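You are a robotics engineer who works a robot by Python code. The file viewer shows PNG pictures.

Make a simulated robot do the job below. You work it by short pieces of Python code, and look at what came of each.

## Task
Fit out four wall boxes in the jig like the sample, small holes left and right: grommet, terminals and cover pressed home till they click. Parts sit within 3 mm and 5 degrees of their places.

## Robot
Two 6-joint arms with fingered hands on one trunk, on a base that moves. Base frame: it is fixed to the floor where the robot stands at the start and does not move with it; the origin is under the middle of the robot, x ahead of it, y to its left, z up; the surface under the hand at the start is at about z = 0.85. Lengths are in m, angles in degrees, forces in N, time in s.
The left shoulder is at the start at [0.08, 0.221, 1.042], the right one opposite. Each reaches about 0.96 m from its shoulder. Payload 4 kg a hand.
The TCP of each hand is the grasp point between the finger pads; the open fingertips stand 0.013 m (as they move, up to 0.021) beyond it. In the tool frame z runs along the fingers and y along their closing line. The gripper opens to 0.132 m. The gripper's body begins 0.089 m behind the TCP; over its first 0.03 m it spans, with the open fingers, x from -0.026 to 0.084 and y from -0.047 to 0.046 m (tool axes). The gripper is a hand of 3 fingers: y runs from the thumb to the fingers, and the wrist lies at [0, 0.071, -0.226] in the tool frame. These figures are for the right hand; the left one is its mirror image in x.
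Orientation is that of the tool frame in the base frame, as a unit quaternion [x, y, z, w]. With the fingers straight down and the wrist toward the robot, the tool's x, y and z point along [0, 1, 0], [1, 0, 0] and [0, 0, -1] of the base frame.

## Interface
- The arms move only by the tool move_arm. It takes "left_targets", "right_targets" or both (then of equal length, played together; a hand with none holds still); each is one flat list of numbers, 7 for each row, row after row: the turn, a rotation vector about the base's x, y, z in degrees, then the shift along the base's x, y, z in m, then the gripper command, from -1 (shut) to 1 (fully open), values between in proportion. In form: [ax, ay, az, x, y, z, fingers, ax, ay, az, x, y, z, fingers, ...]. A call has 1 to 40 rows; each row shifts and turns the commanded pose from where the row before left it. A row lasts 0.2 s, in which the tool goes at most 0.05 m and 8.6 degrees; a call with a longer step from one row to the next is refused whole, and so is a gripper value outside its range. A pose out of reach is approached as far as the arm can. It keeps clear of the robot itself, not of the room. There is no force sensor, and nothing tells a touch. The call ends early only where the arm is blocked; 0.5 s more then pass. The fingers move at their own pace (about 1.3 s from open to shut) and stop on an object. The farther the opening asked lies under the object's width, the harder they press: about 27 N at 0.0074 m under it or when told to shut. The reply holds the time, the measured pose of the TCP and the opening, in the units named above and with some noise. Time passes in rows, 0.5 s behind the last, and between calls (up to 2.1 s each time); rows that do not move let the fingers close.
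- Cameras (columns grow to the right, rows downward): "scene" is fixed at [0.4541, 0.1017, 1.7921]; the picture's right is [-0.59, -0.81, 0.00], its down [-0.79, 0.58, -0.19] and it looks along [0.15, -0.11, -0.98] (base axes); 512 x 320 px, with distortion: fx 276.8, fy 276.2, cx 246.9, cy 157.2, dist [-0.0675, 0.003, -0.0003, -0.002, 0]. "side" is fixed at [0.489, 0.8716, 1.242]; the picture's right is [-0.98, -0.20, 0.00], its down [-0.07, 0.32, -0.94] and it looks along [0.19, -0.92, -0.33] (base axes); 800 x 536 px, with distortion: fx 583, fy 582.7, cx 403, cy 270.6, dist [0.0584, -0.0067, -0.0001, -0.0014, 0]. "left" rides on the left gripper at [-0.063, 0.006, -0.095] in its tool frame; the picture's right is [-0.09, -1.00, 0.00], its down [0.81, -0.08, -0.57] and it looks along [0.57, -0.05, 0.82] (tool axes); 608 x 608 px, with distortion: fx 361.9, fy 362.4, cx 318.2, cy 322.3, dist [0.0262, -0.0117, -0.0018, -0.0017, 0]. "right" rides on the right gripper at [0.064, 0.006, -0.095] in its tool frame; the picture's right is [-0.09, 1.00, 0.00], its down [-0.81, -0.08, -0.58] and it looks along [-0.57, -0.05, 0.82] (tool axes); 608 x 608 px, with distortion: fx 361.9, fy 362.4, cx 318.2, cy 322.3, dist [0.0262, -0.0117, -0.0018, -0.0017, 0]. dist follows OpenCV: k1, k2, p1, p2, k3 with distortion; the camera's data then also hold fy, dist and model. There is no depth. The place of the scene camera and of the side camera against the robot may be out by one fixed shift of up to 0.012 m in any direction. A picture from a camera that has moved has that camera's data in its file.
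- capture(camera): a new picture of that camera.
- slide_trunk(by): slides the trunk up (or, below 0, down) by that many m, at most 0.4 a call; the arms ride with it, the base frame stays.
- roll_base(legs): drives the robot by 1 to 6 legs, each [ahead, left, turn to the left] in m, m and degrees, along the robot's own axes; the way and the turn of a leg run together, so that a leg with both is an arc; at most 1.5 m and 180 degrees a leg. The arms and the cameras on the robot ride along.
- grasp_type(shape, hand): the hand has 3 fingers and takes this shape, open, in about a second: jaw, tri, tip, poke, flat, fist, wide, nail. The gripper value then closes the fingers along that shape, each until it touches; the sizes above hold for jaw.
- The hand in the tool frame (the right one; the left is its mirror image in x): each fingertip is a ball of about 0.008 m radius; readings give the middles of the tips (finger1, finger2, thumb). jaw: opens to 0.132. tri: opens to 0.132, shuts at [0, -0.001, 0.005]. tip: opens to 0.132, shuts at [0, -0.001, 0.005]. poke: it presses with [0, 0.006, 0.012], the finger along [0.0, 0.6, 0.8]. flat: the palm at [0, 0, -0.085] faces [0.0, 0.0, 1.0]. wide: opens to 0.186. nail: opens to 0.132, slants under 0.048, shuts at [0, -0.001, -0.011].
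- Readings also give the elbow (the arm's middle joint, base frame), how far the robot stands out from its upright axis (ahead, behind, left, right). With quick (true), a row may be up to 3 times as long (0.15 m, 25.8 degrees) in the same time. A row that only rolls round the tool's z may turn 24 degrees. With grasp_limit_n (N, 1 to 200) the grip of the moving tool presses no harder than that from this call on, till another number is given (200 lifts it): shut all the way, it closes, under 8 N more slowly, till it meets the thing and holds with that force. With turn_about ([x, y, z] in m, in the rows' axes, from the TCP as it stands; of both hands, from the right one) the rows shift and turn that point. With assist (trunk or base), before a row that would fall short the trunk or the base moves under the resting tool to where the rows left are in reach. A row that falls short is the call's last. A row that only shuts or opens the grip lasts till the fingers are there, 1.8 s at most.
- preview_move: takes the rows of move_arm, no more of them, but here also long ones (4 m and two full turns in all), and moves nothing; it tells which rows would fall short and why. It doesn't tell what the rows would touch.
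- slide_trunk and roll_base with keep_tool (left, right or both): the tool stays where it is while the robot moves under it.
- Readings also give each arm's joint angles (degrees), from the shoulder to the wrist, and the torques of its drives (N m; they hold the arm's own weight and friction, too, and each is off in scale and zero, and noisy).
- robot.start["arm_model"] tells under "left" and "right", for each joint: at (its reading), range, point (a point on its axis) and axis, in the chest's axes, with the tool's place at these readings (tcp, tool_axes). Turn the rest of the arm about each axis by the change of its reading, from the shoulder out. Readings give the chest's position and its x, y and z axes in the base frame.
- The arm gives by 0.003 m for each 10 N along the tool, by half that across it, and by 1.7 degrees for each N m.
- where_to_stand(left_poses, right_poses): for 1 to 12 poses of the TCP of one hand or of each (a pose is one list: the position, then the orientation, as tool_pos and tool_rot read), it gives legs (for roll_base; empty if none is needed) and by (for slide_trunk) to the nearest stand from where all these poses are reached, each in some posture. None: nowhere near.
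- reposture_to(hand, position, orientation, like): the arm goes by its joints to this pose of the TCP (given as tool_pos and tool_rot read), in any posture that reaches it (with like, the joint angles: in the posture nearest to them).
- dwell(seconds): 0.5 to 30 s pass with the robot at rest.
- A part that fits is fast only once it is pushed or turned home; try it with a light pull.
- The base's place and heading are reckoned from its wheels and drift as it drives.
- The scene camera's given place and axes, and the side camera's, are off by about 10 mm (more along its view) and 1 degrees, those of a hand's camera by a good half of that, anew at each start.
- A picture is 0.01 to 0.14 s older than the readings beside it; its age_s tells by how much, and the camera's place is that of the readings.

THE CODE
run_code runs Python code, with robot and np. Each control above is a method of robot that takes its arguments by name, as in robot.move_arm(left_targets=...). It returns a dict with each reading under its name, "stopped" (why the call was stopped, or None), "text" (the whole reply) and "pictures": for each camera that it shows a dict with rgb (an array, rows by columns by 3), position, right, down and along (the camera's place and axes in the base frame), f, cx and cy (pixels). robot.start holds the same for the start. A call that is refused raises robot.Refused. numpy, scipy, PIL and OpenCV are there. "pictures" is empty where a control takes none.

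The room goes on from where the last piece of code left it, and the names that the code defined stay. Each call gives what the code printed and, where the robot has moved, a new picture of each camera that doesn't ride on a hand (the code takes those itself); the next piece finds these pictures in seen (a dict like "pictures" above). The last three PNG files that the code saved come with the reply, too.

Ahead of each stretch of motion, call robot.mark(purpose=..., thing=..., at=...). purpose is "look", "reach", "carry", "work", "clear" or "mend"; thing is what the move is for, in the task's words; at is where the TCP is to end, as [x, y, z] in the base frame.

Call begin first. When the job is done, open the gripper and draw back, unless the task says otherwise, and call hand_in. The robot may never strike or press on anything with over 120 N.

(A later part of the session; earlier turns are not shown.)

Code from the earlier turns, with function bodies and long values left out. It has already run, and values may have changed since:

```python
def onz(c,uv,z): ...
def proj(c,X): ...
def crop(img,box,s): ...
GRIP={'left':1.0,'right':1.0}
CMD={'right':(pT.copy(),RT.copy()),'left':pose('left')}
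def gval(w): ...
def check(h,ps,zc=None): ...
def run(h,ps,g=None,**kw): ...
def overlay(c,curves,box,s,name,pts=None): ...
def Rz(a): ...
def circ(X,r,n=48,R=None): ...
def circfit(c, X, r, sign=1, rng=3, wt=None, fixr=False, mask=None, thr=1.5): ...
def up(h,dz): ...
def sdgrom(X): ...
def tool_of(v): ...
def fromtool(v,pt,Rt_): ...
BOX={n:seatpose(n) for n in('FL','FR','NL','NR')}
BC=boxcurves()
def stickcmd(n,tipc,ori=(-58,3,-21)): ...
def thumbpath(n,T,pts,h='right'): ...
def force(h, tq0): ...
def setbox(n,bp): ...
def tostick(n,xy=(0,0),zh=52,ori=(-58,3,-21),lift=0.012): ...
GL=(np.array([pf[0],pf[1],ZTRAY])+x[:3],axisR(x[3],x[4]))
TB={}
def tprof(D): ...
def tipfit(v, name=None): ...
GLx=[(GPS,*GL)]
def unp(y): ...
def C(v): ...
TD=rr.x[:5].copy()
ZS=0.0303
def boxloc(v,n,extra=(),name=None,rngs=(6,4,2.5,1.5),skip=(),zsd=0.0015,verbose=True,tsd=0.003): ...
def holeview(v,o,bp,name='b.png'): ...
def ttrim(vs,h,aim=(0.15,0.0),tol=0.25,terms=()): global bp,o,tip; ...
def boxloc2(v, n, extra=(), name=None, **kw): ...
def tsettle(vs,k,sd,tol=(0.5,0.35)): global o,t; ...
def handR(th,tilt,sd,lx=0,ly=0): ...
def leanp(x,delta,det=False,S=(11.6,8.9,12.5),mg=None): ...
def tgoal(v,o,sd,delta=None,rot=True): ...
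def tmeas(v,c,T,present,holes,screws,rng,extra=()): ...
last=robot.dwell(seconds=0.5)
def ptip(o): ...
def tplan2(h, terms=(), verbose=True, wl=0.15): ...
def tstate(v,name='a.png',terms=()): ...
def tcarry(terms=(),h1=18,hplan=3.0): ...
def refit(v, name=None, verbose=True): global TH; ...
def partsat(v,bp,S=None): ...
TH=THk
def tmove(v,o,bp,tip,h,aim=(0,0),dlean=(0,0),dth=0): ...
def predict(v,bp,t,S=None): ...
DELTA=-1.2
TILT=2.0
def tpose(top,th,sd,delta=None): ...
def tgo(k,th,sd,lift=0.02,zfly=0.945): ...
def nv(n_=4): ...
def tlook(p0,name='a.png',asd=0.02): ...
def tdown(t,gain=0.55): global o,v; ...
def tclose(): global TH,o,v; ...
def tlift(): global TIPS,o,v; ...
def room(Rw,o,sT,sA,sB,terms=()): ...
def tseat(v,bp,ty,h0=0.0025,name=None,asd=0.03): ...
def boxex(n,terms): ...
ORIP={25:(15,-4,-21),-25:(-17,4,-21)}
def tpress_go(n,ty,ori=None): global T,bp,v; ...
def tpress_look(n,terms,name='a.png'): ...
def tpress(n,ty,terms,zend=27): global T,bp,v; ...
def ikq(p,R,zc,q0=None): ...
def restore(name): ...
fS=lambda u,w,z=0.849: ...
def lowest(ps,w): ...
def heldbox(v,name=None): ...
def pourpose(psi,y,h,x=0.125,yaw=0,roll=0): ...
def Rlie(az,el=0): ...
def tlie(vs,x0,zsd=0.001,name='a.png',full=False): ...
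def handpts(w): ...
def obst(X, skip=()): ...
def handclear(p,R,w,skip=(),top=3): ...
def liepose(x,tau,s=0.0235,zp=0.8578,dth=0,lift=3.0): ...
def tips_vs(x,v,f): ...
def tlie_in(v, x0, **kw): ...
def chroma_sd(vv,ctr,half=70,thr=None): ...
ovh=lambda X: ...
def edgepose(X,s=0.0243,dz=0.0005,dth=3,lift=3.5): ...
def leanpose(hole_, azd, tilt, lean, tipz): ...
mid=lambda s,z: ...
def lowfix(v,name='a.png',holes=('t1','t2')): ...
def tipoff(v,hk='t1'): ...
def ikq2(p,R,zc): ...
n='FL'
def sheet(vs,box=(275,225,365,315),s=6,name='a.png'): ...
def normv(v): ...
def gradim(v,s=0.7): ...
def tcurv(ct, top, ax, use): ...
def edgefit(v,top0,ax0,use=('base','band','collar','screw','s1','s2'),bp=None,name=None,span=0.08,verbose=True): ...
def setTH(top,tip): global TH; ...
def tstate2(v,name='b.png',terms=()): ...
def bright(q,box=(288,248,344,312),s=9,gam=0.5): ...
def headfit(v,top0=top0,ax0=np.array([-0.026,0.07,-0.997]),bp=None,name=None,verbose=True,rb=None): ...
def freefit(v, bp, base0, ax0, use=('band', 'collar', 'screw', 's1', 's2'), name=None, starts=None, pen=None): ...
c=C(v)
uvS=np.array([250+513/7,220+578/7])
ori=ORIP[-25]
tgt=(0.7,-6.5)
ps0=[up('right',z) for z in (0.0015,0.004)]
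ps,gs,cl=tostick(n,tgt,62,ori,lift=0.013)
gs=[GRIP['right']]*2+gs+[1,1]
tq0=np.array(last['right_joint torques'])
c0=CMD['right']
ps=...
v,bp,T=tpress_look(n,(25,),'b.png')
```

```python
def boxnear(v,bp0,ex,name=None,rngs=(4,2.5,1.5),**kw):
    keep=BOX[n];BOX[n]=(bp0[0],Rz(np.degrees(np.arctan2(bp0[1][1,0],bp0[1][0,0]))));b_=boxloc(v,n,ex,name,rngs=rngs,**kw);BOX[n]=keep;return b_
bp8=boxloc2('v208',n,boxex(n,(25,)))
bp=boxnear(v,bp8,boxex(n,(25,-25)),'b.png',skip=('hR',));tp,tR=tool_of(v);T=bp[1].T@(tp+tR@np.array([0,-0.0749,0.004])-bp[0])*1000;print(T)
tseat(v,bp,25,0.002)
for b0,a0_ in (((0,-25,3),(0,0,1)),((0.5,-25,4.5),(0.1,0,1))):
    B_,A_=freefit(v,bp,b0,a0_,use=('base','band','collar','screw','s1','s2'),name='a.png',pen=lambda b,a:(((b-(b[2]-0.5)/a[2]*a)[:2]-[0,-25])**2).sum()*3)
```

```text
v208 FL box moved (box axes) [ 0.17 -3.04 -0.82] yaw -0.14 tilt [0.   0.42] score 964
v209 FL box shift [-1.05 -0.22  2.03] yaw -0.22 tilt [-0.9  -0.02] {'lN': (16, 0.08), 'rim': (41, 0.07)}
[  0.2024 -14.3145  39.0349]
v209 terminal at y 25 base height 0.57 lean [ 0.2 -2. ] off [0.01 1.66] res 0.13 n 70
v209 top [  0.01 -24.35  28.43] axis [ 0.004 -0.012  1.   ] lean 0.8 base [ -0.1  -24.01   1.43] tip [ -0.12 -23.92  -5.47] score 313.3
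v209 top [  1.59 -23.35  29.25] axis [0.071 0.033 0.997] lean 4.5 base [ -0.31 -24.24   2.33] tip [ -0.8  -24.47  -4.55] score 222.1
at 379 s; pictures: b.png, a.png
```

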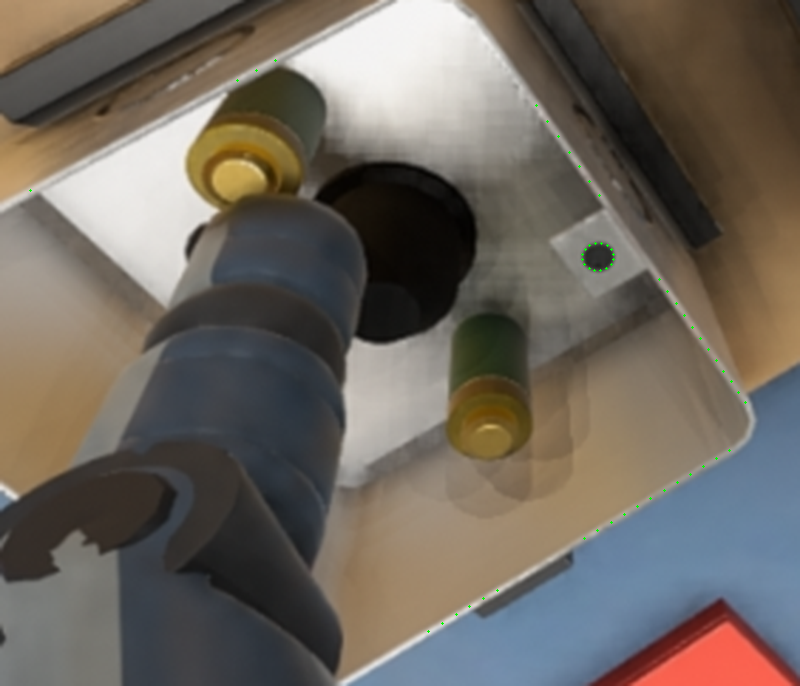

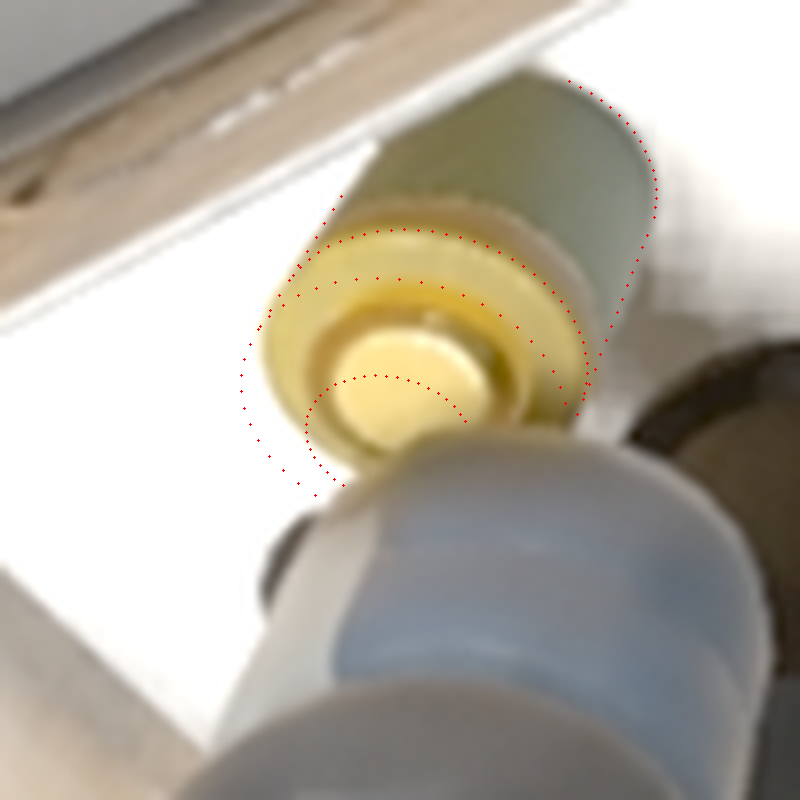

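```python
tq0=np.array(last['right_joint torques']);T=T+[0,0,0.7]
ps=thumbpath(n,T,[(0,-14.5,44.5),(-0.3,-19,46.5),(-0.5,-24,46),(-0.5,-24.3,42),(-0.5,-24.3,38),(-0.5,-24.3,34),(-0.5,-24.3,30),(-0.5,-24.3,27)])
robot.mark(purpose='work',thing='terminal',at=list(map(float,ps[-1][0])))
run('right',ps);print('force',force('right',tq0))
v=nv();crop(C(v)['rgb'],(0,150,330,480),3).save('a.png')
ps=[up('right',z) for z in (0.006,0.014,0.022)]
robot.mark(purpose='clear',thing='terminal',at=list(map(float,ps[-1][0])))
run('right',ps)
v=nv(8);bp=boxnear(v,bp8,boxex(n,(25,-25)),'b.png',skip=('hR','hL'));tseat(v,bp,25,0.002);tseat(v,bp,-25,0.002,'c.png')
```

```text
stopped: None | t 380.9 | right [0.5088, 0.0942, 0.9288] [-0.458, 0.873, 0.127, -0.109] open 0.1315 q [-36.2, 28.5, 0.0, 56.9, -21.5, -82.3, -108.3] chest [-0.0001, 0.0012, 1.5417]
   meas-cmd mm [ 2.9 -0.9  8.1] deg [-1.41 -1.68 -0.16] tq [-0.38, 9.3, -1.3, 1.36, 0.51, 0.91, 0.06]
force [-1.7711 -2.4782 17.3324]
stopped: None | t 382.1 | right [0.5083, 0.0936, 0.9433] [-0.46, 0.868, 0.142, -0.118] open 0.1316 q [-35.6, 27.8, 0.0, 60.6, -19.5, -85.4, -110.5] chest [0.0021, 0.0016, 1.5415]
   meas-cmd mm [ 2.4 -1.5  0.6] deg [-0.28  0.04  0.25] tq [0.86, 16.28, -1.06, 6.51, -0.09, 0.0, -0.06]
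v211 FL box shift [-0.12  0.81  1.92] yaw -0.09 tilt [-0.08  0.07] {'lN': (16, 0.11), 'rim': (51, 0.11)}
v211 terminal at y 25 base height 0.33 lean [ 1.  -1.4] off [0.01 1.14] res 0.14 n 79
v211 terminal at y -25 base height 1.31 lean [ 0.4 -0.5] off [ 0. -0.] res 0.04 n 17
at 382 s; pictures: scene, side, a.png, b.png, c.png
```

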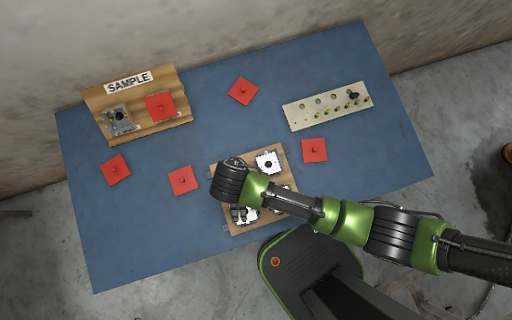

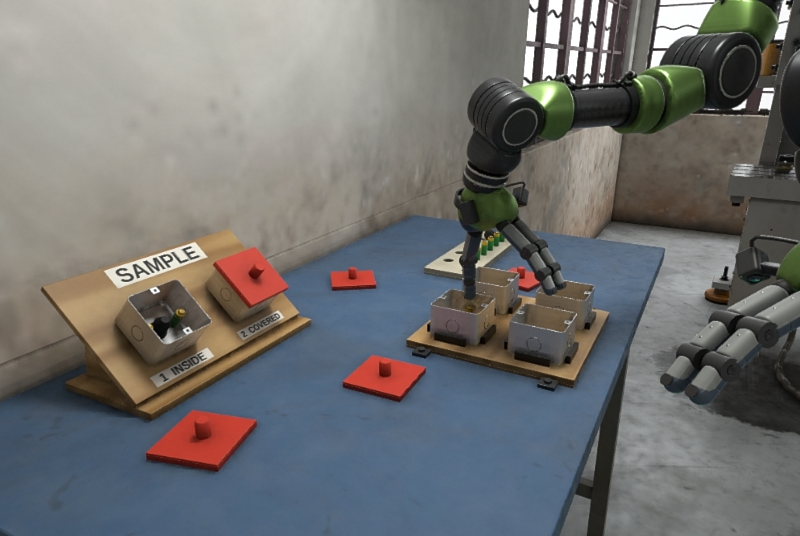

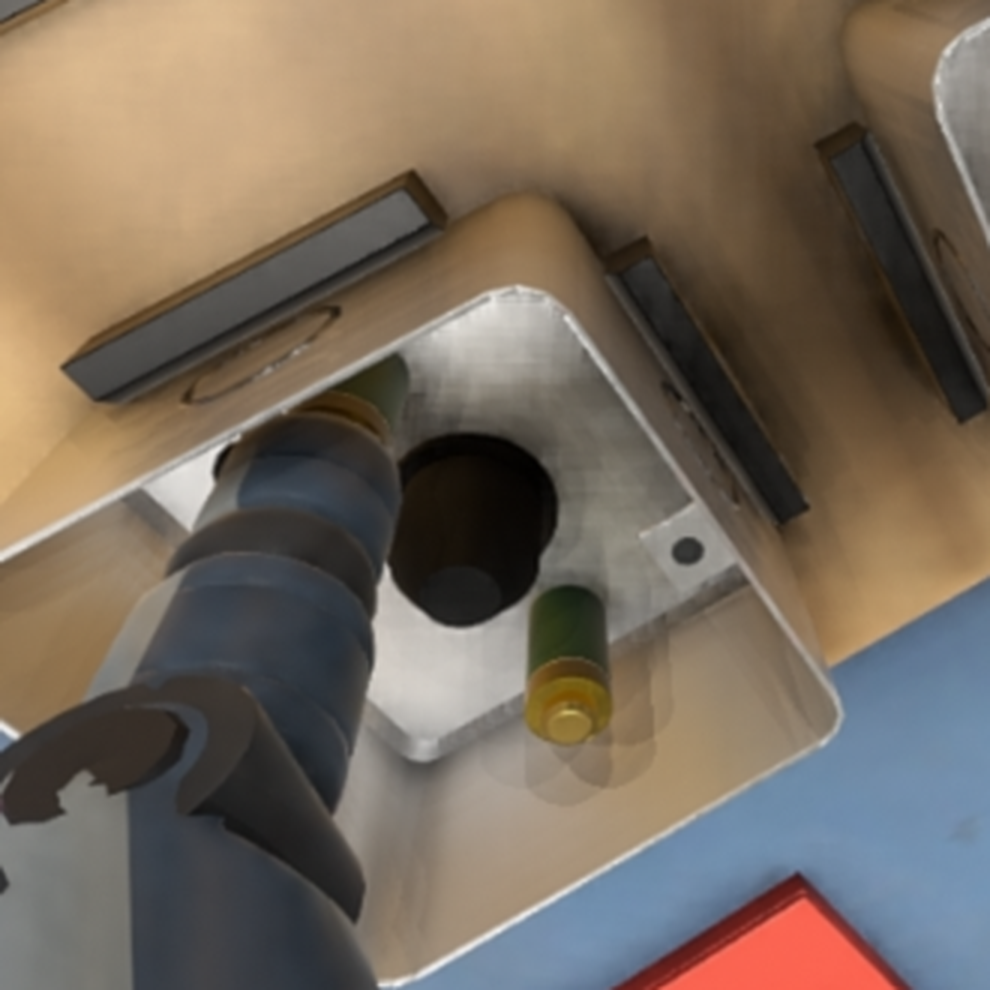

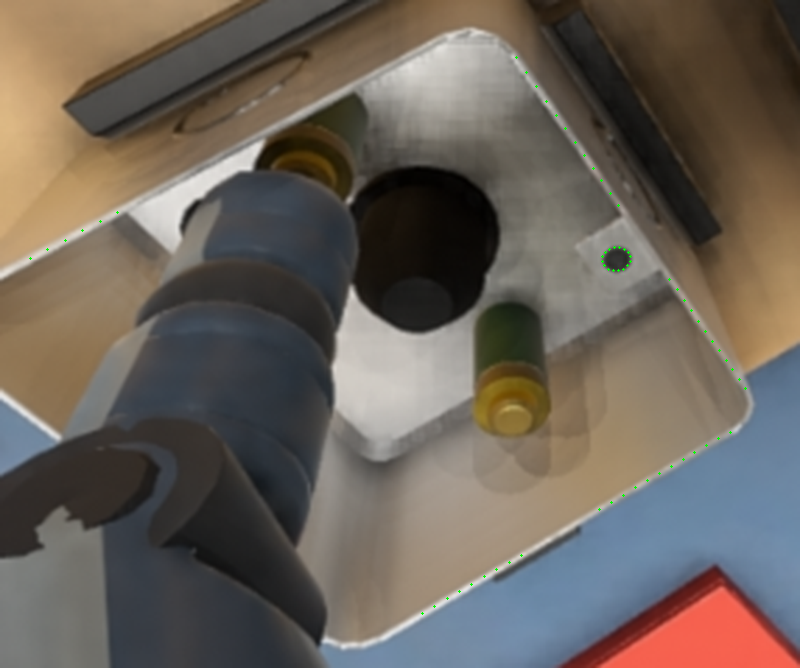

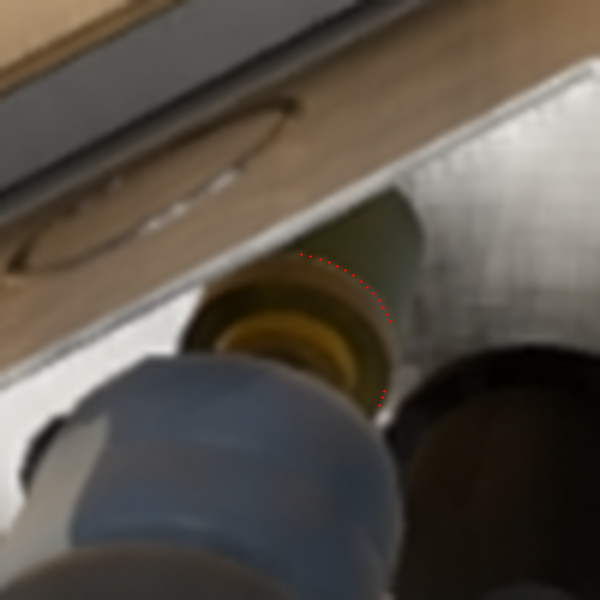

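```python
for q in ('v203','v205','v206'):
    b_=boxloc2(q,n,boxex(n,[25])+[(tprof(TD),*fromtool(q,*TH))]);c=C(q)
    X=b_[0]+b_[1]@[0,0.025,0.0013+ZS];r=circfit(c,X,0.00305,-1,3,thr=2);print('   L screw off',(b_[1].T@(r[4]-X)*1000).round(2),'r %.2f'%(r[1]*1000),round(r[2],2),round(r[3],2))
    X=b_[0]+b_[1]@[0,0.025,0.0013+0.0269];r=circfit(c,X,0.0061,0,2,wt=[-0.5,-0.5,1],thr=2,fixr=True);print('   L collar off',(b_[1].T@(r[4]-X)*1000).round(2),round(r[2],2),round(r[3],2))
q='v206';c=C(q);cg=dict(c);cg['rgb']=255*(np.clip(c['rgb']/220,0,1))**0.7
W=lambda X:proj(c,b_[0]+np.asarray(X)@b_[1].T)
sq=lambda h,z:np.concatenate([np.c_[np.linspace(-.03,.03,16),np.full(16,s*h),np.full(16,z)] for s in (1,-1)]+[np.c_[np.full(16,s*h),np.linspace(-.03,.03,16),np.full(16,z)] for s in (1,-1)])
overlay(cg,[(W(np.concatenate([X for nm,X,d_ in BC if nm=='rim'])),'red'),(W(circ(np.array([0,.025,.0013+ZS]),.00305,20)),'red'),(W(circ(np.array([0,.025,.0013+.0269]),.0061,30)),'red'),(W(sq(.0365,0.0013)),'cyan'),(W(circ(np.array([0,0,.029]),.0049,24)),'lime')],np.array([210,200,440,450]),5,'a.png')
print([X[[0,-1]] for nm,X,d_ in BC if nm=='rim'],[(nm,X.mean(0)) for nm,X,d_ in BC if nm!='rim'])
```

```text
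v203 FL box moved (box axes) [-0.13 -1.56  0.55] yaw 0.51 tilt [-0.01  0.05] score 422
   L screw off [-0.02 -0.16 -0.  ] r 2.86 0.13 0.98
   L collar off [-0.01 -0.21 -0.  ] 0.26 0.71
v205 FL box moved (box axes) [ 0.53 -3.69 -0.44] yaw 0.60 tilt [0.   0.04] score 428
   L screw off [ 0.1  -0.03 -0.  ] r 2.97 0.08 0.96
   L collar off [ 0.06 -0.22 -0.  ] 0.13 0.88
v206 FL box moved (box axes) [ 0.23 -3.9  -0.46] yaw -0.00 tilt [-0.    0.04] score 460
   L screw off [ 0.08 -0.05 -0.  ] r 2.93 0.09 0.96
   L collar off [ 0.01 -0.24 -0.  ] 0.16 0.98
[array([[ 0.037 , -0.031 ,  0.0491],
       [ 0.037 ,  0.031 ,  0.0491]]), array([[ 0.031 ,  0.037 ,  0.0491],
       [-0.031 ,  0.037 ,  0.0491]]), array([[-0.037 ,  0.031 ,  0.0491],
       [-0.037 , -0.031 ,  0.0491]]), array([[-0.031 , -0.037 ,  0.0491],
       [ 0.031 , -0.037 ,  0.0491]])] [('hC', array([-0.,  0.,  0.])), ('hL', array([-0.   ,  0.025,  0.   ])), ('hR', array([-0.   , -0.025,  0.   ])), ('lF', array([0.0324, 0.    , 0.049 ])), ('lN', array([-0.0324,  0.    ,  0.049 ]))]
at 382 s; pictures: a.png
```

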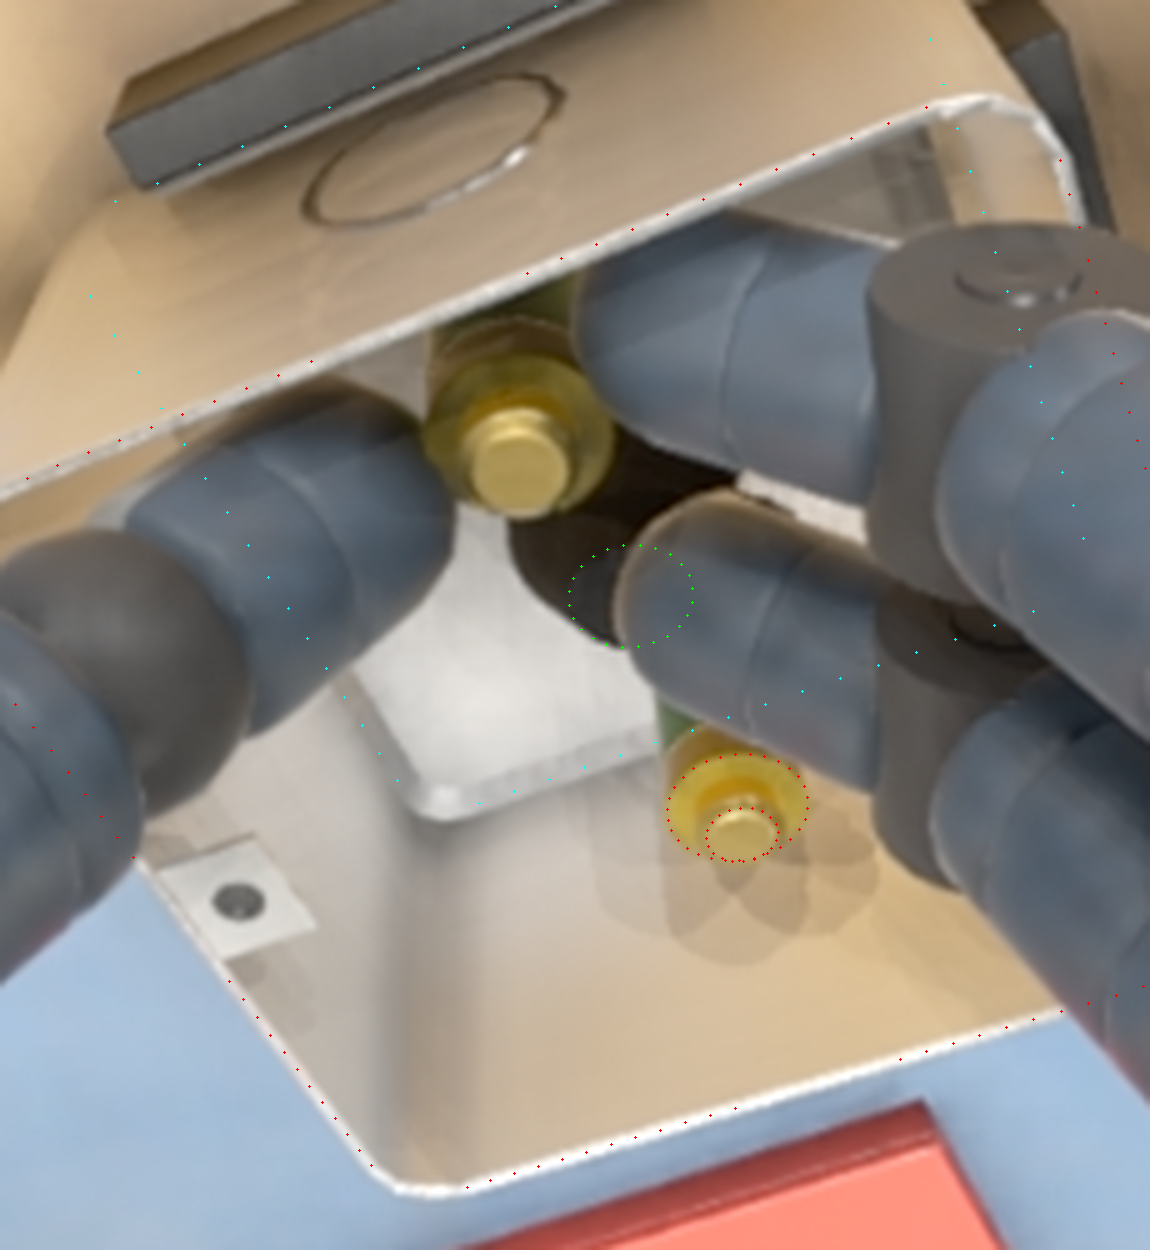

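```python
LAT={1:np.array([1.0,-0.45,0]),-1:np.zeros(3)}
def tpose(top,th,sd,delta=None):
    R,_,P=handR(th,TILT*-sd,sd);P=P+[-0.1*sd,0.1,0]+LAT[sd]
    return top+[0,0,(DELTA if delta is None else delta)/1000]-R@P/1000,R,P
print(GL,[ (pr,p_,R_[:,2]) for pr,p_,R_ in GLx])
def g4clear(p,R,w):
    H=handpts(w);X=p+H[:,:3]@R.T;pr,p_,R_=GLx[0];Y=(X-p_)@R_;q=np.c_[np.hypot(Y[:,0],Y[:,1]),Y[:,2]]
    PP=np.array(pr,float);S=np.concatenate([a+np.linspace(0,1,20)[:,None]*(b-a) for a,b in zip(PP[:-1],PP[1:])])
    return round(float((np.linalg.norm(q[:,None]-S[None],axis=2).min(1)-H[:,3]).min()*1000),1)
for k_,sd,ths in (('t8',1,(-38,-42)),('t8',-1,(-38,)),('t7',-1,(-35,-45,-55)),('t7',1,(-35,-55,-75)),('t6',1,(-36,)),('t6',-1,(-30,))):
    for th in ths:
        pd,Rp,_=tpose(TB[k_]+[0,0,0.027],th,sd);print(k_,sd,th,g4clear(pd,Rp,0.0165),handclear(pd,Rp,0.0165,skip=(k_,)),ikq2(pd,Rp,1.541)[:45],ikq2(pd+[0,0,.05],Rp,1.541)[:45])
```

```text
(array([ 0.5618, -0.4211,  0.8753]), array([[ 0.9528, -0.0396, -0.301 ],
       [-0.3036, -0.1242, -0.9447],
       [ 0.    ,  0.9915, -0.1303]])) [([(0.0085, -0.006), (0.00985, -0.0045), (0.00985, 0), (np.float64(0.012433687345797563), 0), (np.float64(0.012433687345797563), np.float64(0.0024691065064026876)), (np.float64(0.00988100296887164), np.float64(0.0025691065064026874)), (np.float64(0.00988100296887164), np.float64(0.017689281790839784)), (np.float64(0.004944105490106531), np.float64(0.02769591957001945))], array([ 0.5618, -0.4211,  0.8753]), array([-0.301 , -0.9447, -0.1303]))]
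t8 1 -38 11.8 [(2.4, 't7'), (15.5, 'tray'), (28.7, 'table')] ok [26, 12, 75, -9, -52, -165] el [ 0.18 -0.2 ok [26, 11, 84, -8, -61, -166] el [ 0.18 -0.2
t8 1 -42 12.8 [(1.2, 't7'), (15.5, 'tray'), (28.7, 'table')] ok [26, 12, 75, -12, -53, -159] el [ 0.18 -0. ok [26, 11, 84, -11, -62, -161] el [ 0.18 -0.
t8 -1 -38 23.9 [(15.5, 't7'), (15.5, 'tray'), (28.7, 'table')] ok [28, 11, 75, -7, -52, -167] el [ 0.18 -0.2 ok [28, 10, 85, -6, -61, -168] el [ 0.17 -0.2
t7 -1 -35 0.3 [(15.3, 't8'), (15.5, 'tray'), (16.3, 't6')] ok [23, 10, 77, -8, -53, -165] el [ 0.18 -0.2 ok [23, 9, 86, -7, -61, -167] el [ 0.17 -0.26
t7 -1 -45 2.2 [(12.2, 't8'), (13.5, 't6'), (15.5, 'tray')] ok [22, 10, 76, -16, -55, -152] el [ 0.18 -0. ok [22, 10, 86, -14, -63, -154] el [ 0.17 -0.
t7 -1 -55 4.5 [(8.6, 't8'), (10.3, 't6'), (15.5, 'tray')] ok [21, 11, 76, -22, -58, -139] el [ 0.18 -0. ok [21, 10, 85, -20, -66, -143] el [ 0.18 -0.
t7 1 -35 -5.5 [(3.4, 't6'), (15.5, 'tray'), (27.6, 't8')] ok [22, 11, 76, -10, -53, -163] el [ 0.18 -0. ok [21, 10, 85, -9, -61, -165] el [ 0.18 -0.2
t7 1 -55 -2.4 [(-2.6, 't6'), (15.5, 'tray'), (22.0, 't8')] ok [20, 12, 74, -23, -59, -138] el [ 0.19 -0. ok [20, 11, 83, -21, -67, -141] el [ 0.19 -0.
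t7 1 -75 -0.1 [(-2.0, 't6'), (13.6, 't8'), (15.5, 'tray')] ok [18, 15, 70, -31, -68, -116] el [ 0.21 -0. ok [18, 14, 80, -30, -75, -121] el [ 0.2  -0.
t6 1 -36 18.4 [(3.0, 't5'), (15.5, 'tray'), (27.9, 't7')] ok [17, 10, 76, -14, -54, -156] el [ 0.18 -0. ok [17, 10, 86, -13, -63, -158] el [ 0.18 -0.
t6 -1 -30 8.7 [(15.5, 'tray'), (16.5, 't7'), (17.7, 't5')] ok [19, 10, 77, -8, -53, -166] el [ 0.18 -0.2 ok [19, 9, 87, -7, -61, -167] el [ 0.17 -0.25
at 382 s; pictures: none, as the robot has not moved
```

```python
k='t8';side=-1;n='FR';hole=25;terms=()
tgo(k,-40,side)
v,o=tlook(TB[k]);t=tgoal(v,o,side)
```

```text
ik err 0.0000 min [ -35.    5.   64.  -21.  -89. -165.] max [  27.   27.   93.   -8.  -53. -111.]
stopped: None | t 386.9 | right [0.5213, -0.4604, 0.9068] [-0.422, 0.905, 0.038, -0.018] open 0.0166 q [27.3, 10.9, 0.0, 78.4, -8.7, -55.1, -164.6] chest [0.0029, -0.0004, 1.5416]
   meas-cmd mm [ 2.2 -1.1 -0.8] deg [-0.33  0.1   0.09] tq [-0.48, 11.69, -1.46, 7.6, -0.02, 0.43, 0.01]
v212 fix [-0.52 -0.4  -0.84] [ 0.13 -0.12  0.06] ['e-', 'f+', 'f-', 'h1', 'h2', 'h3', 'h4', 't5', 't6', 't7'] 0.12
v212 terminal [ 0.5224 -0.4563  0.8622] axis [-0.003 -0.001  1.   ] lean 0.2 top in tool [-4.96 -0.08 15.71] [-0.001  0.087 -0.996] res 0.13 n [28, 41, 28, 36]
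   move [ -1.17  -0.51 -12.42] top in tool [-4.96 -0.08 15.71] want [-6.15  0.42  3.3 ]
at 387 s; pictures: scene, side, a.png
```

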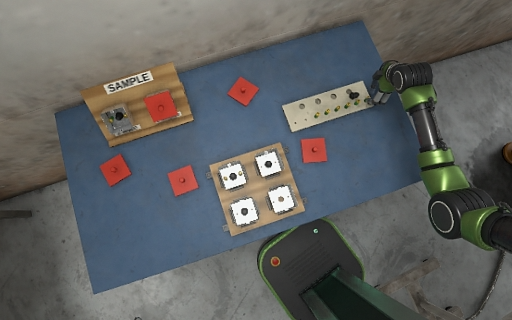

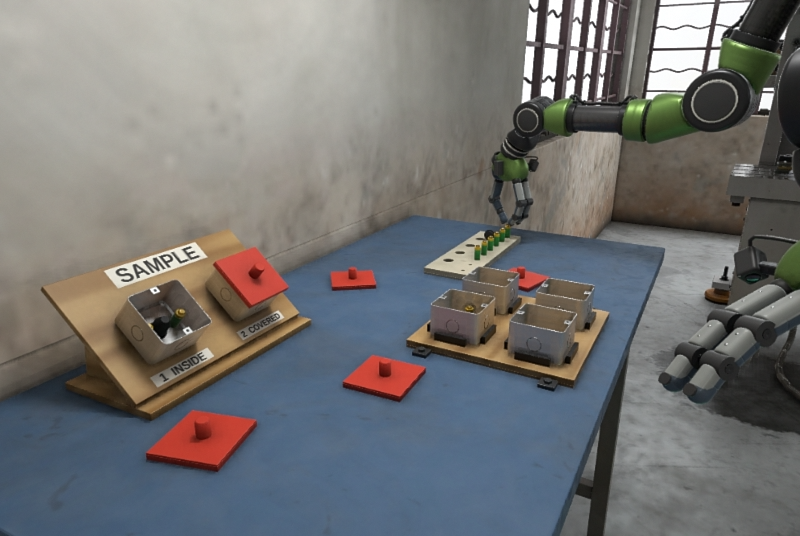

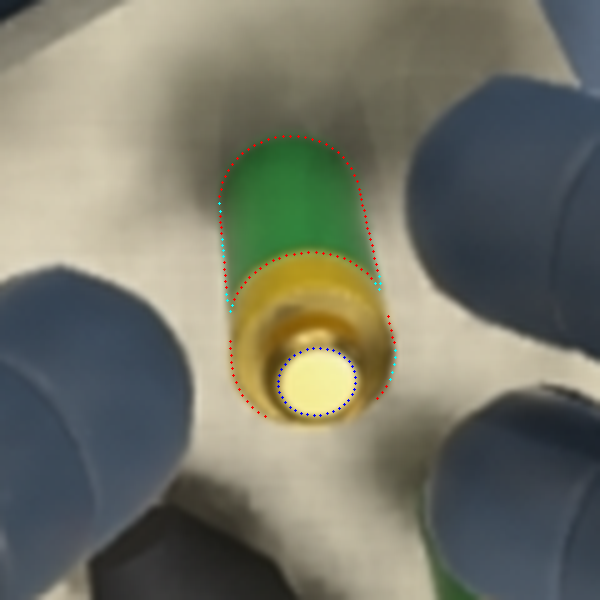

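```python
ok=tdown(t);print(ok)
if ok: f=tclose()
```

```text
stopped: None | t 387.9 | right [0.5208, -0.46, 0.8936] [-0.422, 0.905, 0.039, -0.018] open 0.0166 q [27.4, 11.2, 0.0, 76.0, -8.8, -53.0, -164.4] chest [0.0029, -0.0004, 1.5416]
   meas-cmd mm [ 2.3 -0.4 -1.6] deg [-0.28  0.16  0.16] tq [0.72, 12.04, -1.04, 7.07, -0.06, 0.56, -0.07]
v213 fix [ 0.56  0.1  -0.79] [0.06 0.01 0.13] ['e-', 'f+', 'f-', 'h1', 'h2', 'h3', 'h4', 't6', 't7'] 0.11
v213 terminal [ 0.5224 -0.4562  0.8622] axis [-0.004  0.     1.   ] lean 0.2 top in tool [-6.22  1.32  3.91] [-0.001  0.09  -0.996] res 0.11 n [29, 47, 25, 36]
   move [-0.68  0.66 -0.53] top in tool [-6.22  1.32  3.91] want [-6.14  0.42  3.3 ]
stopped: None | t 388.4 | right [0.5197, -0.4599, 0.8952] [-0.422, 0.905, 0.038, -0.018] open 0.0166 q [27.4, 11.1, 0.0, 76.2, -8.8, -53.0, -164.3] chest [0.0029, -0.0004, 1.5416]
   meas-cmd mm [ 1.9 -0.9  0.5] deg [-0.39  0.11  0.16] tq [-0.64, 11.26, -1.42, 7.21, -0.1, 0.44, 0.04]
v214 fix [0.24 0.63 0.49] [ 0.1 -0.   0.1] ['e-', 'f+', 'f-', 'h1', 'h2', 'h3', 'h4', 't6', 't7'] 0.10
v214 terminal [ 0.5224 -0.4562  0.8622] axis [-0.003 -0.001  1.   ] lean 0.2 top in tool [-6.02  0.58  4.06] [-0.001  0.087 -0.996] res 0.10 n [29, 47, 24, 36]
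   move [-0.25  0.05 -0.75] top in tool [-6.02  0.58  4.06] want [-6.14  0.42  3.3 ]
stopped: None | t 389.1 | right [0.5196, -0.4603, 0.8931] [-0.422, 0.905, 0.038, -0.018] open 0.0166 q [27.4, 11.1, 0.0, 76.0, -8.8, -52.8, -164.3] chest [0.0029, -0.0003, 1.5416]
   meas-cmd mm [ 2.  -1.4 -0.8] deg [-0.39  0.11  0.16] tq [0.39, 12.08, -1.0, 7.18, -0.05, 0.56, -0.05]
v215 fix [-0.01  1.24  0.91] [0.08 0.01 0.13] ['e-', 'f+', 'f-', 'h1', 'h2', 'h3', 'h4', 't6', 't7'] 0.11
v215 terminal [ 0.5224 -0.4562  0.8622] axis [-0.003  0.001  1.   ] lean 0.2 top in tool [-6.28  0.43  2.82] [-0.002  0.089 -0.996] res 0.12 n [28, 48, 24, 36]
   move [0.11 0.08 0.48] top in tool [-6.28  0.43  2.82] want [-6.14  0.42  3.3 ]
True
stopped: None | t 390.3 | right [0.5197, -0.46, 0.8931] [-0.422, 0.905, 0.038, -0.018] open 0.01 q [27.4, 11.1, 0.0, 76.0, -8.9, -52.8, -164.3] chest [0.0029, -0.0004, 1.5416]
   meas-cmd mm [ 2.1 -1.1 -0.8] deg [-0.39  0.11  0.16] tq [0.08, 11.68, -1.24, 7.4, 0.0, 0.43, -0.02]
v216 fix [-0.2   1.17  0.76] [ 0.08 -0.01  0.13] ['e-', 'f+', 'f-', 'h1', 'h2', 'h3', 'h4', 't6', 't7'] 0.10
v216 terminal [ 0.5222 -0.4561  0.8622] axis [0.009 0.014 1.   ] lean 1.0 top in tool [-6.61  0.46  2.79] [-0.02   0.088 -0.996] res 0.12 n [16, 11, 16, 36]
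(array([319.89, 322.02]), np.float64(2.88), 0.17)
   tips A,B,T (y,z) [[10.46, 3.55], [12.59, 5.04], [-12.34, 3.07]] read [  9.9  12.5 -11.9]
at 390 s; pictures: scene, side, a.png
```

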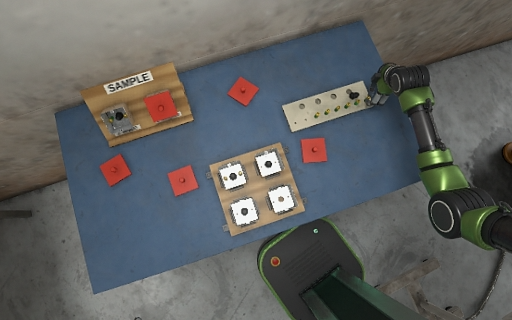

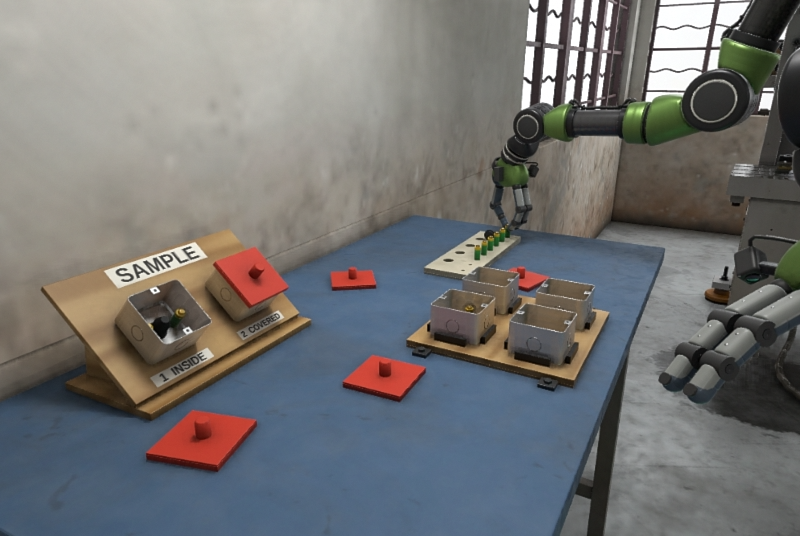

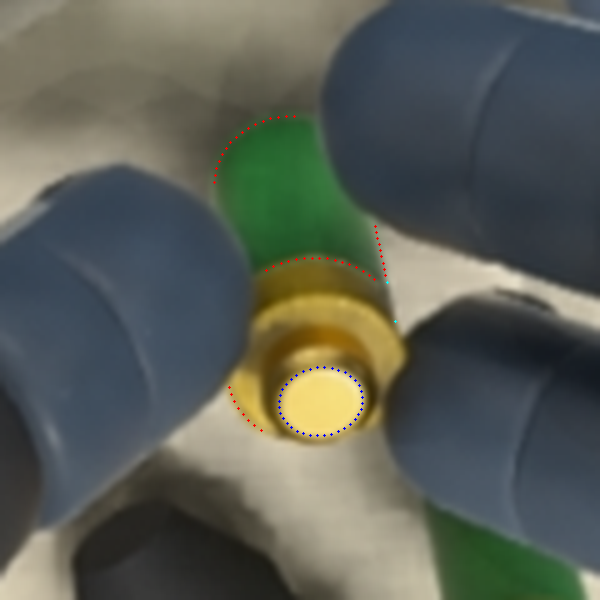

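```python
ok=tlift();print(ok)
if ok:
    ps=tcarry(terms,h1=19,hplan=7.0);run('right',ps)
    v=nv();o,bp,tip=tstate(v,'b.png',terms);f=tipfit(v)
    tp_top=TH[0]+TH[1][:,2]*0.027;E_=edgefit(v,tp_top,TH[1][:,2],bp=bp,name='a.png',span=0.04);print('termfit tip',(TH[0]-0.006*TH[1][:,2])*1000)
```

```text
stopped: None | t 391.5 | right [0.5192, -0.4596, 0.9107] [-0.422, 0.905, 0.038, -0.018] open 0.0091 q [27.3, 10.5, 0.0, 79.4, -8.6, -55.7, -164.8] chest [0.0028, -0.0003, 1.5416]
   meas-cmd mm [ 1.6 -0.7  0.8] deg [-0.39  0.11  0.16] tq [0.15, 11.53, -1.61, 7.32, 0.05, 0.42, 0.01]
v217 fix [-0.05 -0.03 -0.05] [ 0.19  0.03 -0.05] ['e-', 'f+', 'f-', 'h1', 'h2', 'h3', 'h4', 't5', 't6', 'st8'] 0.10
v217 terminal [ 0.5213 -0.4558  0.8784] axis [0.012 0.017 1.   ] lean 1.2 top in tool [-6.24  0.3   2.78] [-0.025  0.088 -0.996] res 0.14 n [17, 13, 18, 36]
   screw (array([319.34, 321.19]), np.float64(2.86), 0.13)
   tips A,B,T (y,z) [[10.41, 3.6], [12.33, 5.37], [-12.48, 3.53]] read [  9.9  12.5 -12.5]
True
   h 7.0 th, lean [21.9 -2.8 -1.9] [ 1.2 18.2 43.7] [[0.5, 1.0, -0.1], [-0.7, -0.0, -0.7]]
ik err 0.0000 min [ -25.    2.   82.  -13.  -66. -166.] max [  28.   10.   99.   -8.  -55. -156.]
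stopped: None | t 396.6 | right [0.5452, -0.024, 0.9193] [0.738, -0.674, -0.025, 0.0] open 0.0091 q [-24.5, 9.2, 0.0, 82.2, -12.5, -55.0, -156.1] chest [0.0024, -0.0001, 1.5407]
   meas-cmd mm [ 2.3 -1.2  0. ] deg [-0.07  0.15 -0.11] tq [-0.26, 11.08, -1.38, 7.18, -0.23, 0.54, 0.05]
v218 terminal [ 0.544  -0.0186  0.8897] axis [-0.058 -0.023  0.998] lean 3.6 top in tool [-6.3   0.17  2.78] [-0.019  0.093 -0.995] res 0.12 n [15, 13, 15, 34]
   screw (array([318.91, 321.28]), np.float64(2.93), 0.08)
v218 FR box moved (box axes) [ 0.47 -0.38  1.04] yaw 0.03 tilt [-0.06  0.01] score 1642
   pin tip from hole [ 0.87  0.16 19.08] lean [-2.8 -2.2] tcp [ 1.9 18.1 55.8] room [ 3.3 10.   2.3] [2.1 7.9 3. ]
   tips A,B,T (y,z) [[10.46, 3.45], [12.44, 5.58], [-12.43, 4.45]] read [  9.9  12.5 -12.5]
v218 top [-6.2   0.22  2.78] axis [-0.021  0.083 -0.996] tip [-5.49 -2.52 35.66] score 205.0 {'base': 20, 'band': 22, 'collar': 20, 'screw': 48, 's1': 0, 's2': 8}
termfit tip [-5.683  -2.9126 35.635 ]
at 397 s; pictures: scene, side, b.png, a.png
```

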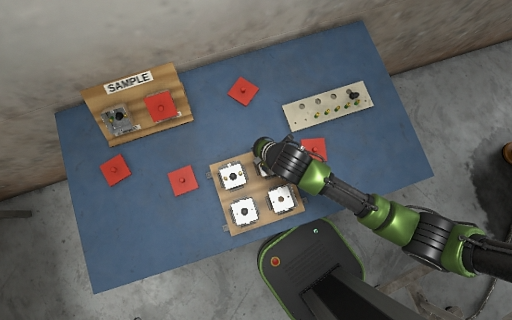

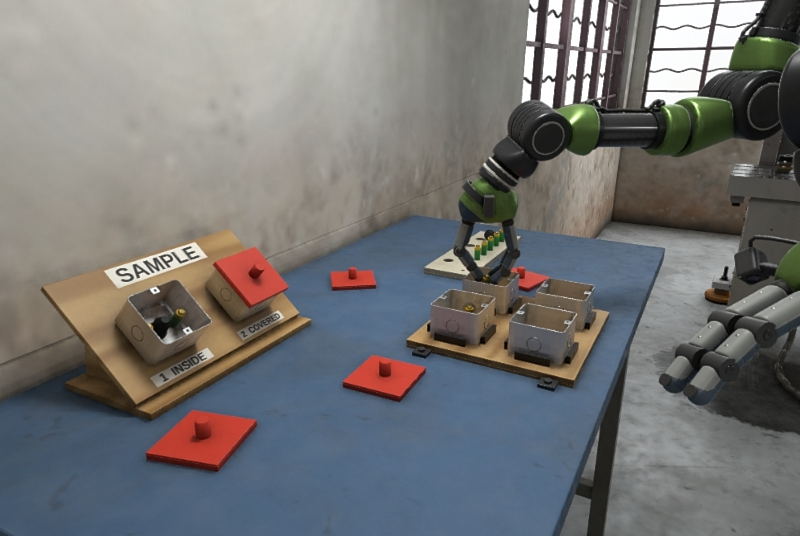

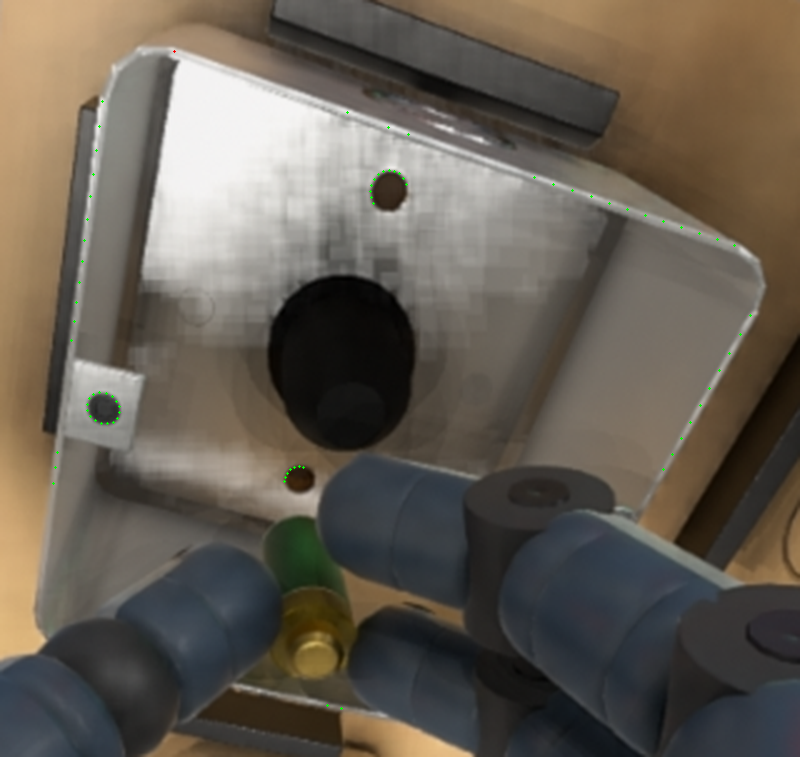

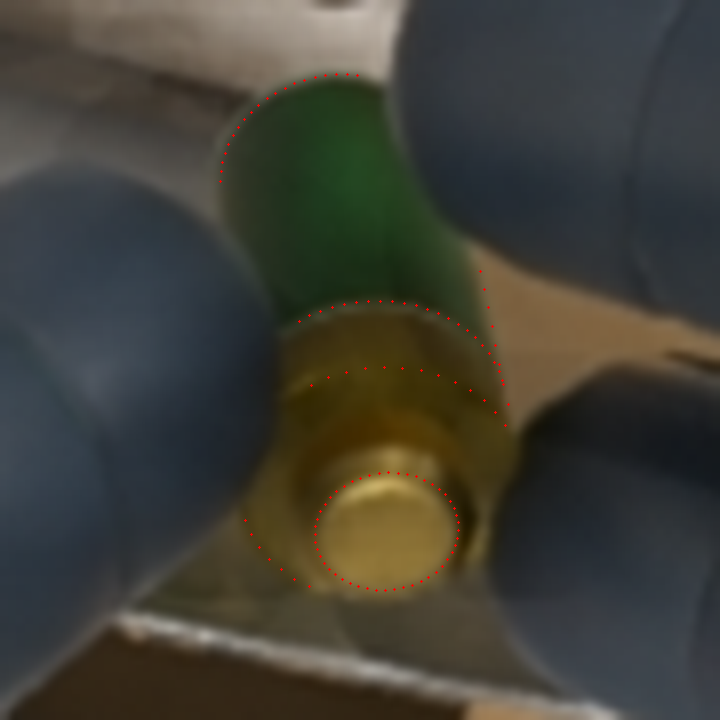

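```python
for dl in ((0,0),(0.3,0.6),(0.6,0.6)):
    t=tmove(v,o,bp,tip,7.0,(-0.1,0),dl);print(dl,predict(v,bp,t))
t=tmove(v,o,bp,tip,7.0,(-0.1,0),(0.4,0.5));p0=CMD['right'][0];e=t[0]-p0
run('right',[(p0+e*[1,1,s],t[1]) for s in (0.35,0.7,0.92,1)])
v=nv();o,bp,tip=tstate(v,None,terms);f=tipfit(v);print(partsat(v,bp));holeview(v,o,bp,'a.png')
```

```text
(0, 0) [[4.8, 2.3, 12.6, 14.1], [10.8, 25.2, 3.1, 1.8], [3.1, 4.0, 7.3, 18.1]]
(0.3, 0.6) [[4.5, 1.8, 13.0, 14.4], [11.2, 25.2, 3.6, 2.0], [3.4, 3.6, 7.9, 18.3]]
(0.6, 0.6) [[4.2, 1.7, 12.9, 14.4], [11.4, 25.2, 3.8, 2.0], [3.7, 3.6, 8.0, 18.3]]
stopped: None | t 398.6 | right [0.545, -0.0234, 0.9075] [0.738, -0.674, -0.024, 0.005] open 0.009 q [-24.6, 9.7, 0.0, 79.7, -13.1, -53.6, -155.5] chest [0.0024, -0.0, 1.5407]
   meas-cmd mm [ 2.8 -0.9  0.3] deg [-0.21 -0.08 -0.09] tq [1.0, 10.97, -1.44, 7.58, 0.01, 0.49, -0.04]
v219 terminal [ 0.5451 -0.0184  0.8771] axis [-0.032 -0.019  0.999] lean 2.1 top in tool [-6.34 -0.02  2.75] [-0.014  0.071 -0.997] res 0.09 n [17, 9, 14, 35]
   screw (array([318.13, 321.55]), np.float64(2.96), 0.1)
v219 FR box moved (box axes) [2.3  0.68 0.27] yaw 0.06 tilt [-0.19 -0.06] score 1463
   pin tip from hole [-0.09 -0.43  7.22] lean [-1.3 -1.4] tcp [ 1.6 17.8 44. ] room [0.8 1.5 0.7] [-1.2  0.8  0. ]
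   tips A,B,T (y,z) [[10.05, 3.59], [12.06, 5.26], [-12.61, 3.6]] read [  9.9  12.5 -12.5]
[[4.3, 2.4, 12.3, 14.3], [11.7, 25.4, 4.1, 2.2], [3.9, 4.1, 7.6, 17.8]]
   hole by its own edge [ 0.07 -0.14] 0.07 0.54
at 399 s; pictures: scene, side, a.png
```

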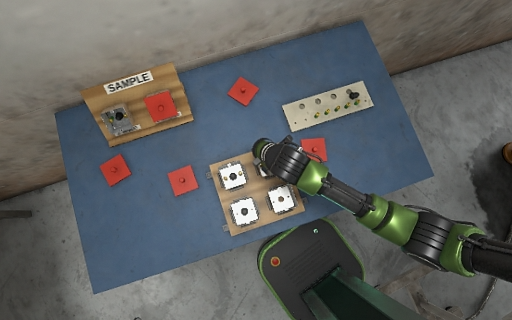

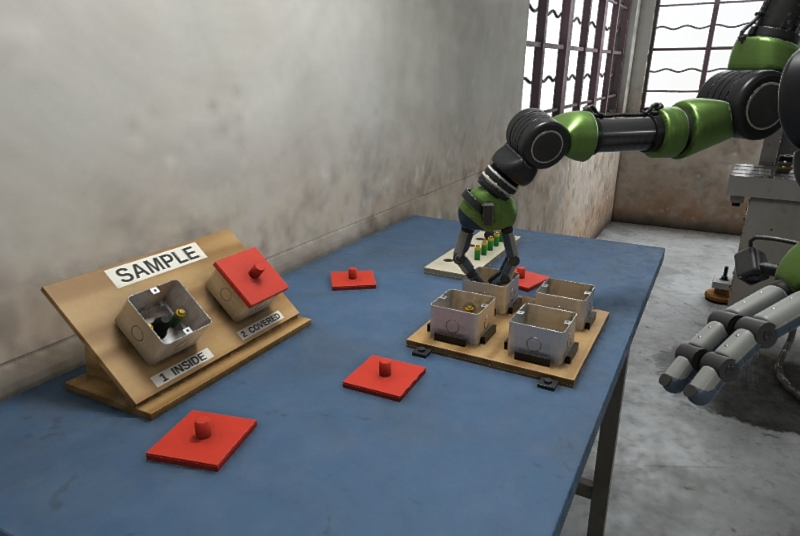

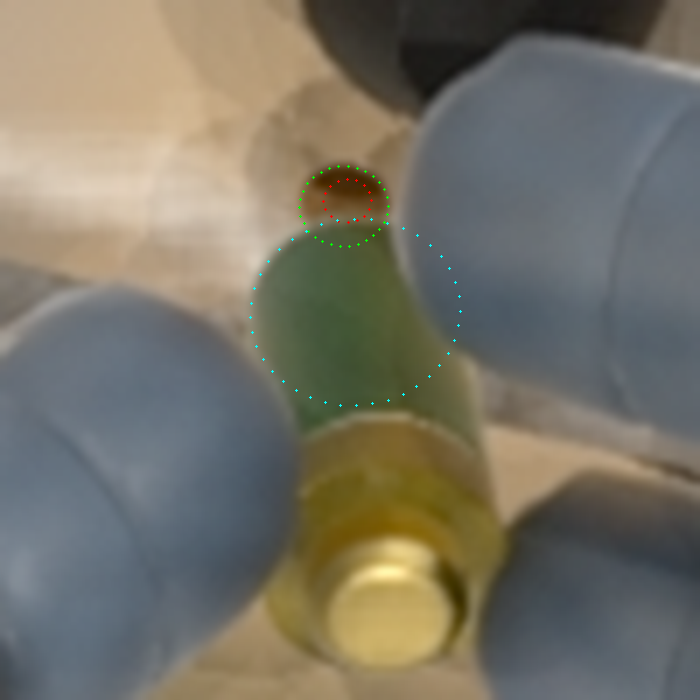

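```python
run('right',[CMD['right']],gval(0.0098))
v=nv(8);o,bp,tip=tstate(v,None,terms);f=tipfit(v);holeview(v,o,bp,'a.png')
```

```text
stopped: None | t 399.4 | right [0.545, -0.0237, 0.9076] [0.737, -0.675, -0.024, 0.005] open 0.0112 q [-24.6, 9.7, 0.0, 79.8, -13.1, -53.6, -155.5] chest [0.0024, -0.0001, 1.5407]
   meas-cmd mm [ 2.8 -1.2  0.4] deg [-0.21 -0.08 -0.25] tq [-0.26, 11.54, -0.83, 6.6, -0.02, 0.44, -0.06]
v220 terminal [ 0.5445 -0.0188  0.8771] axis [-0.003 -0.022  1.   ] lean 1.3 top in tool [-6.02 -0.18  2.73] [-0.008  0.043 -0.999] res 0.09 n [15, 16, 17, 36]
   screw (array([317.29, 320.78]), np.float64(2.93), 0.12)
v220 FR box moved (box axes) [2.3 0.7 0.2] yaw 0.05 tilt [-0.21 -0.03] score 1476
   pin tip from hole [-0.73 -1.05  7.3 ] lean [ 0.4 -1.2] tcp [ 1.7 17.6 44.1] room [1.  1.6 0.8] [-1.2  0.9  0.2]
   tips A,B,T (y,z) [[10.06, 3.59], [12.71, 5.43], [-13.66, 3.82]] read [  9.9  13.3 -13.5]
   hole by its own edge [ 0.02 -0.1 ] 0.06 0.54
at 400 s; pictures: scene, side, a.png
```

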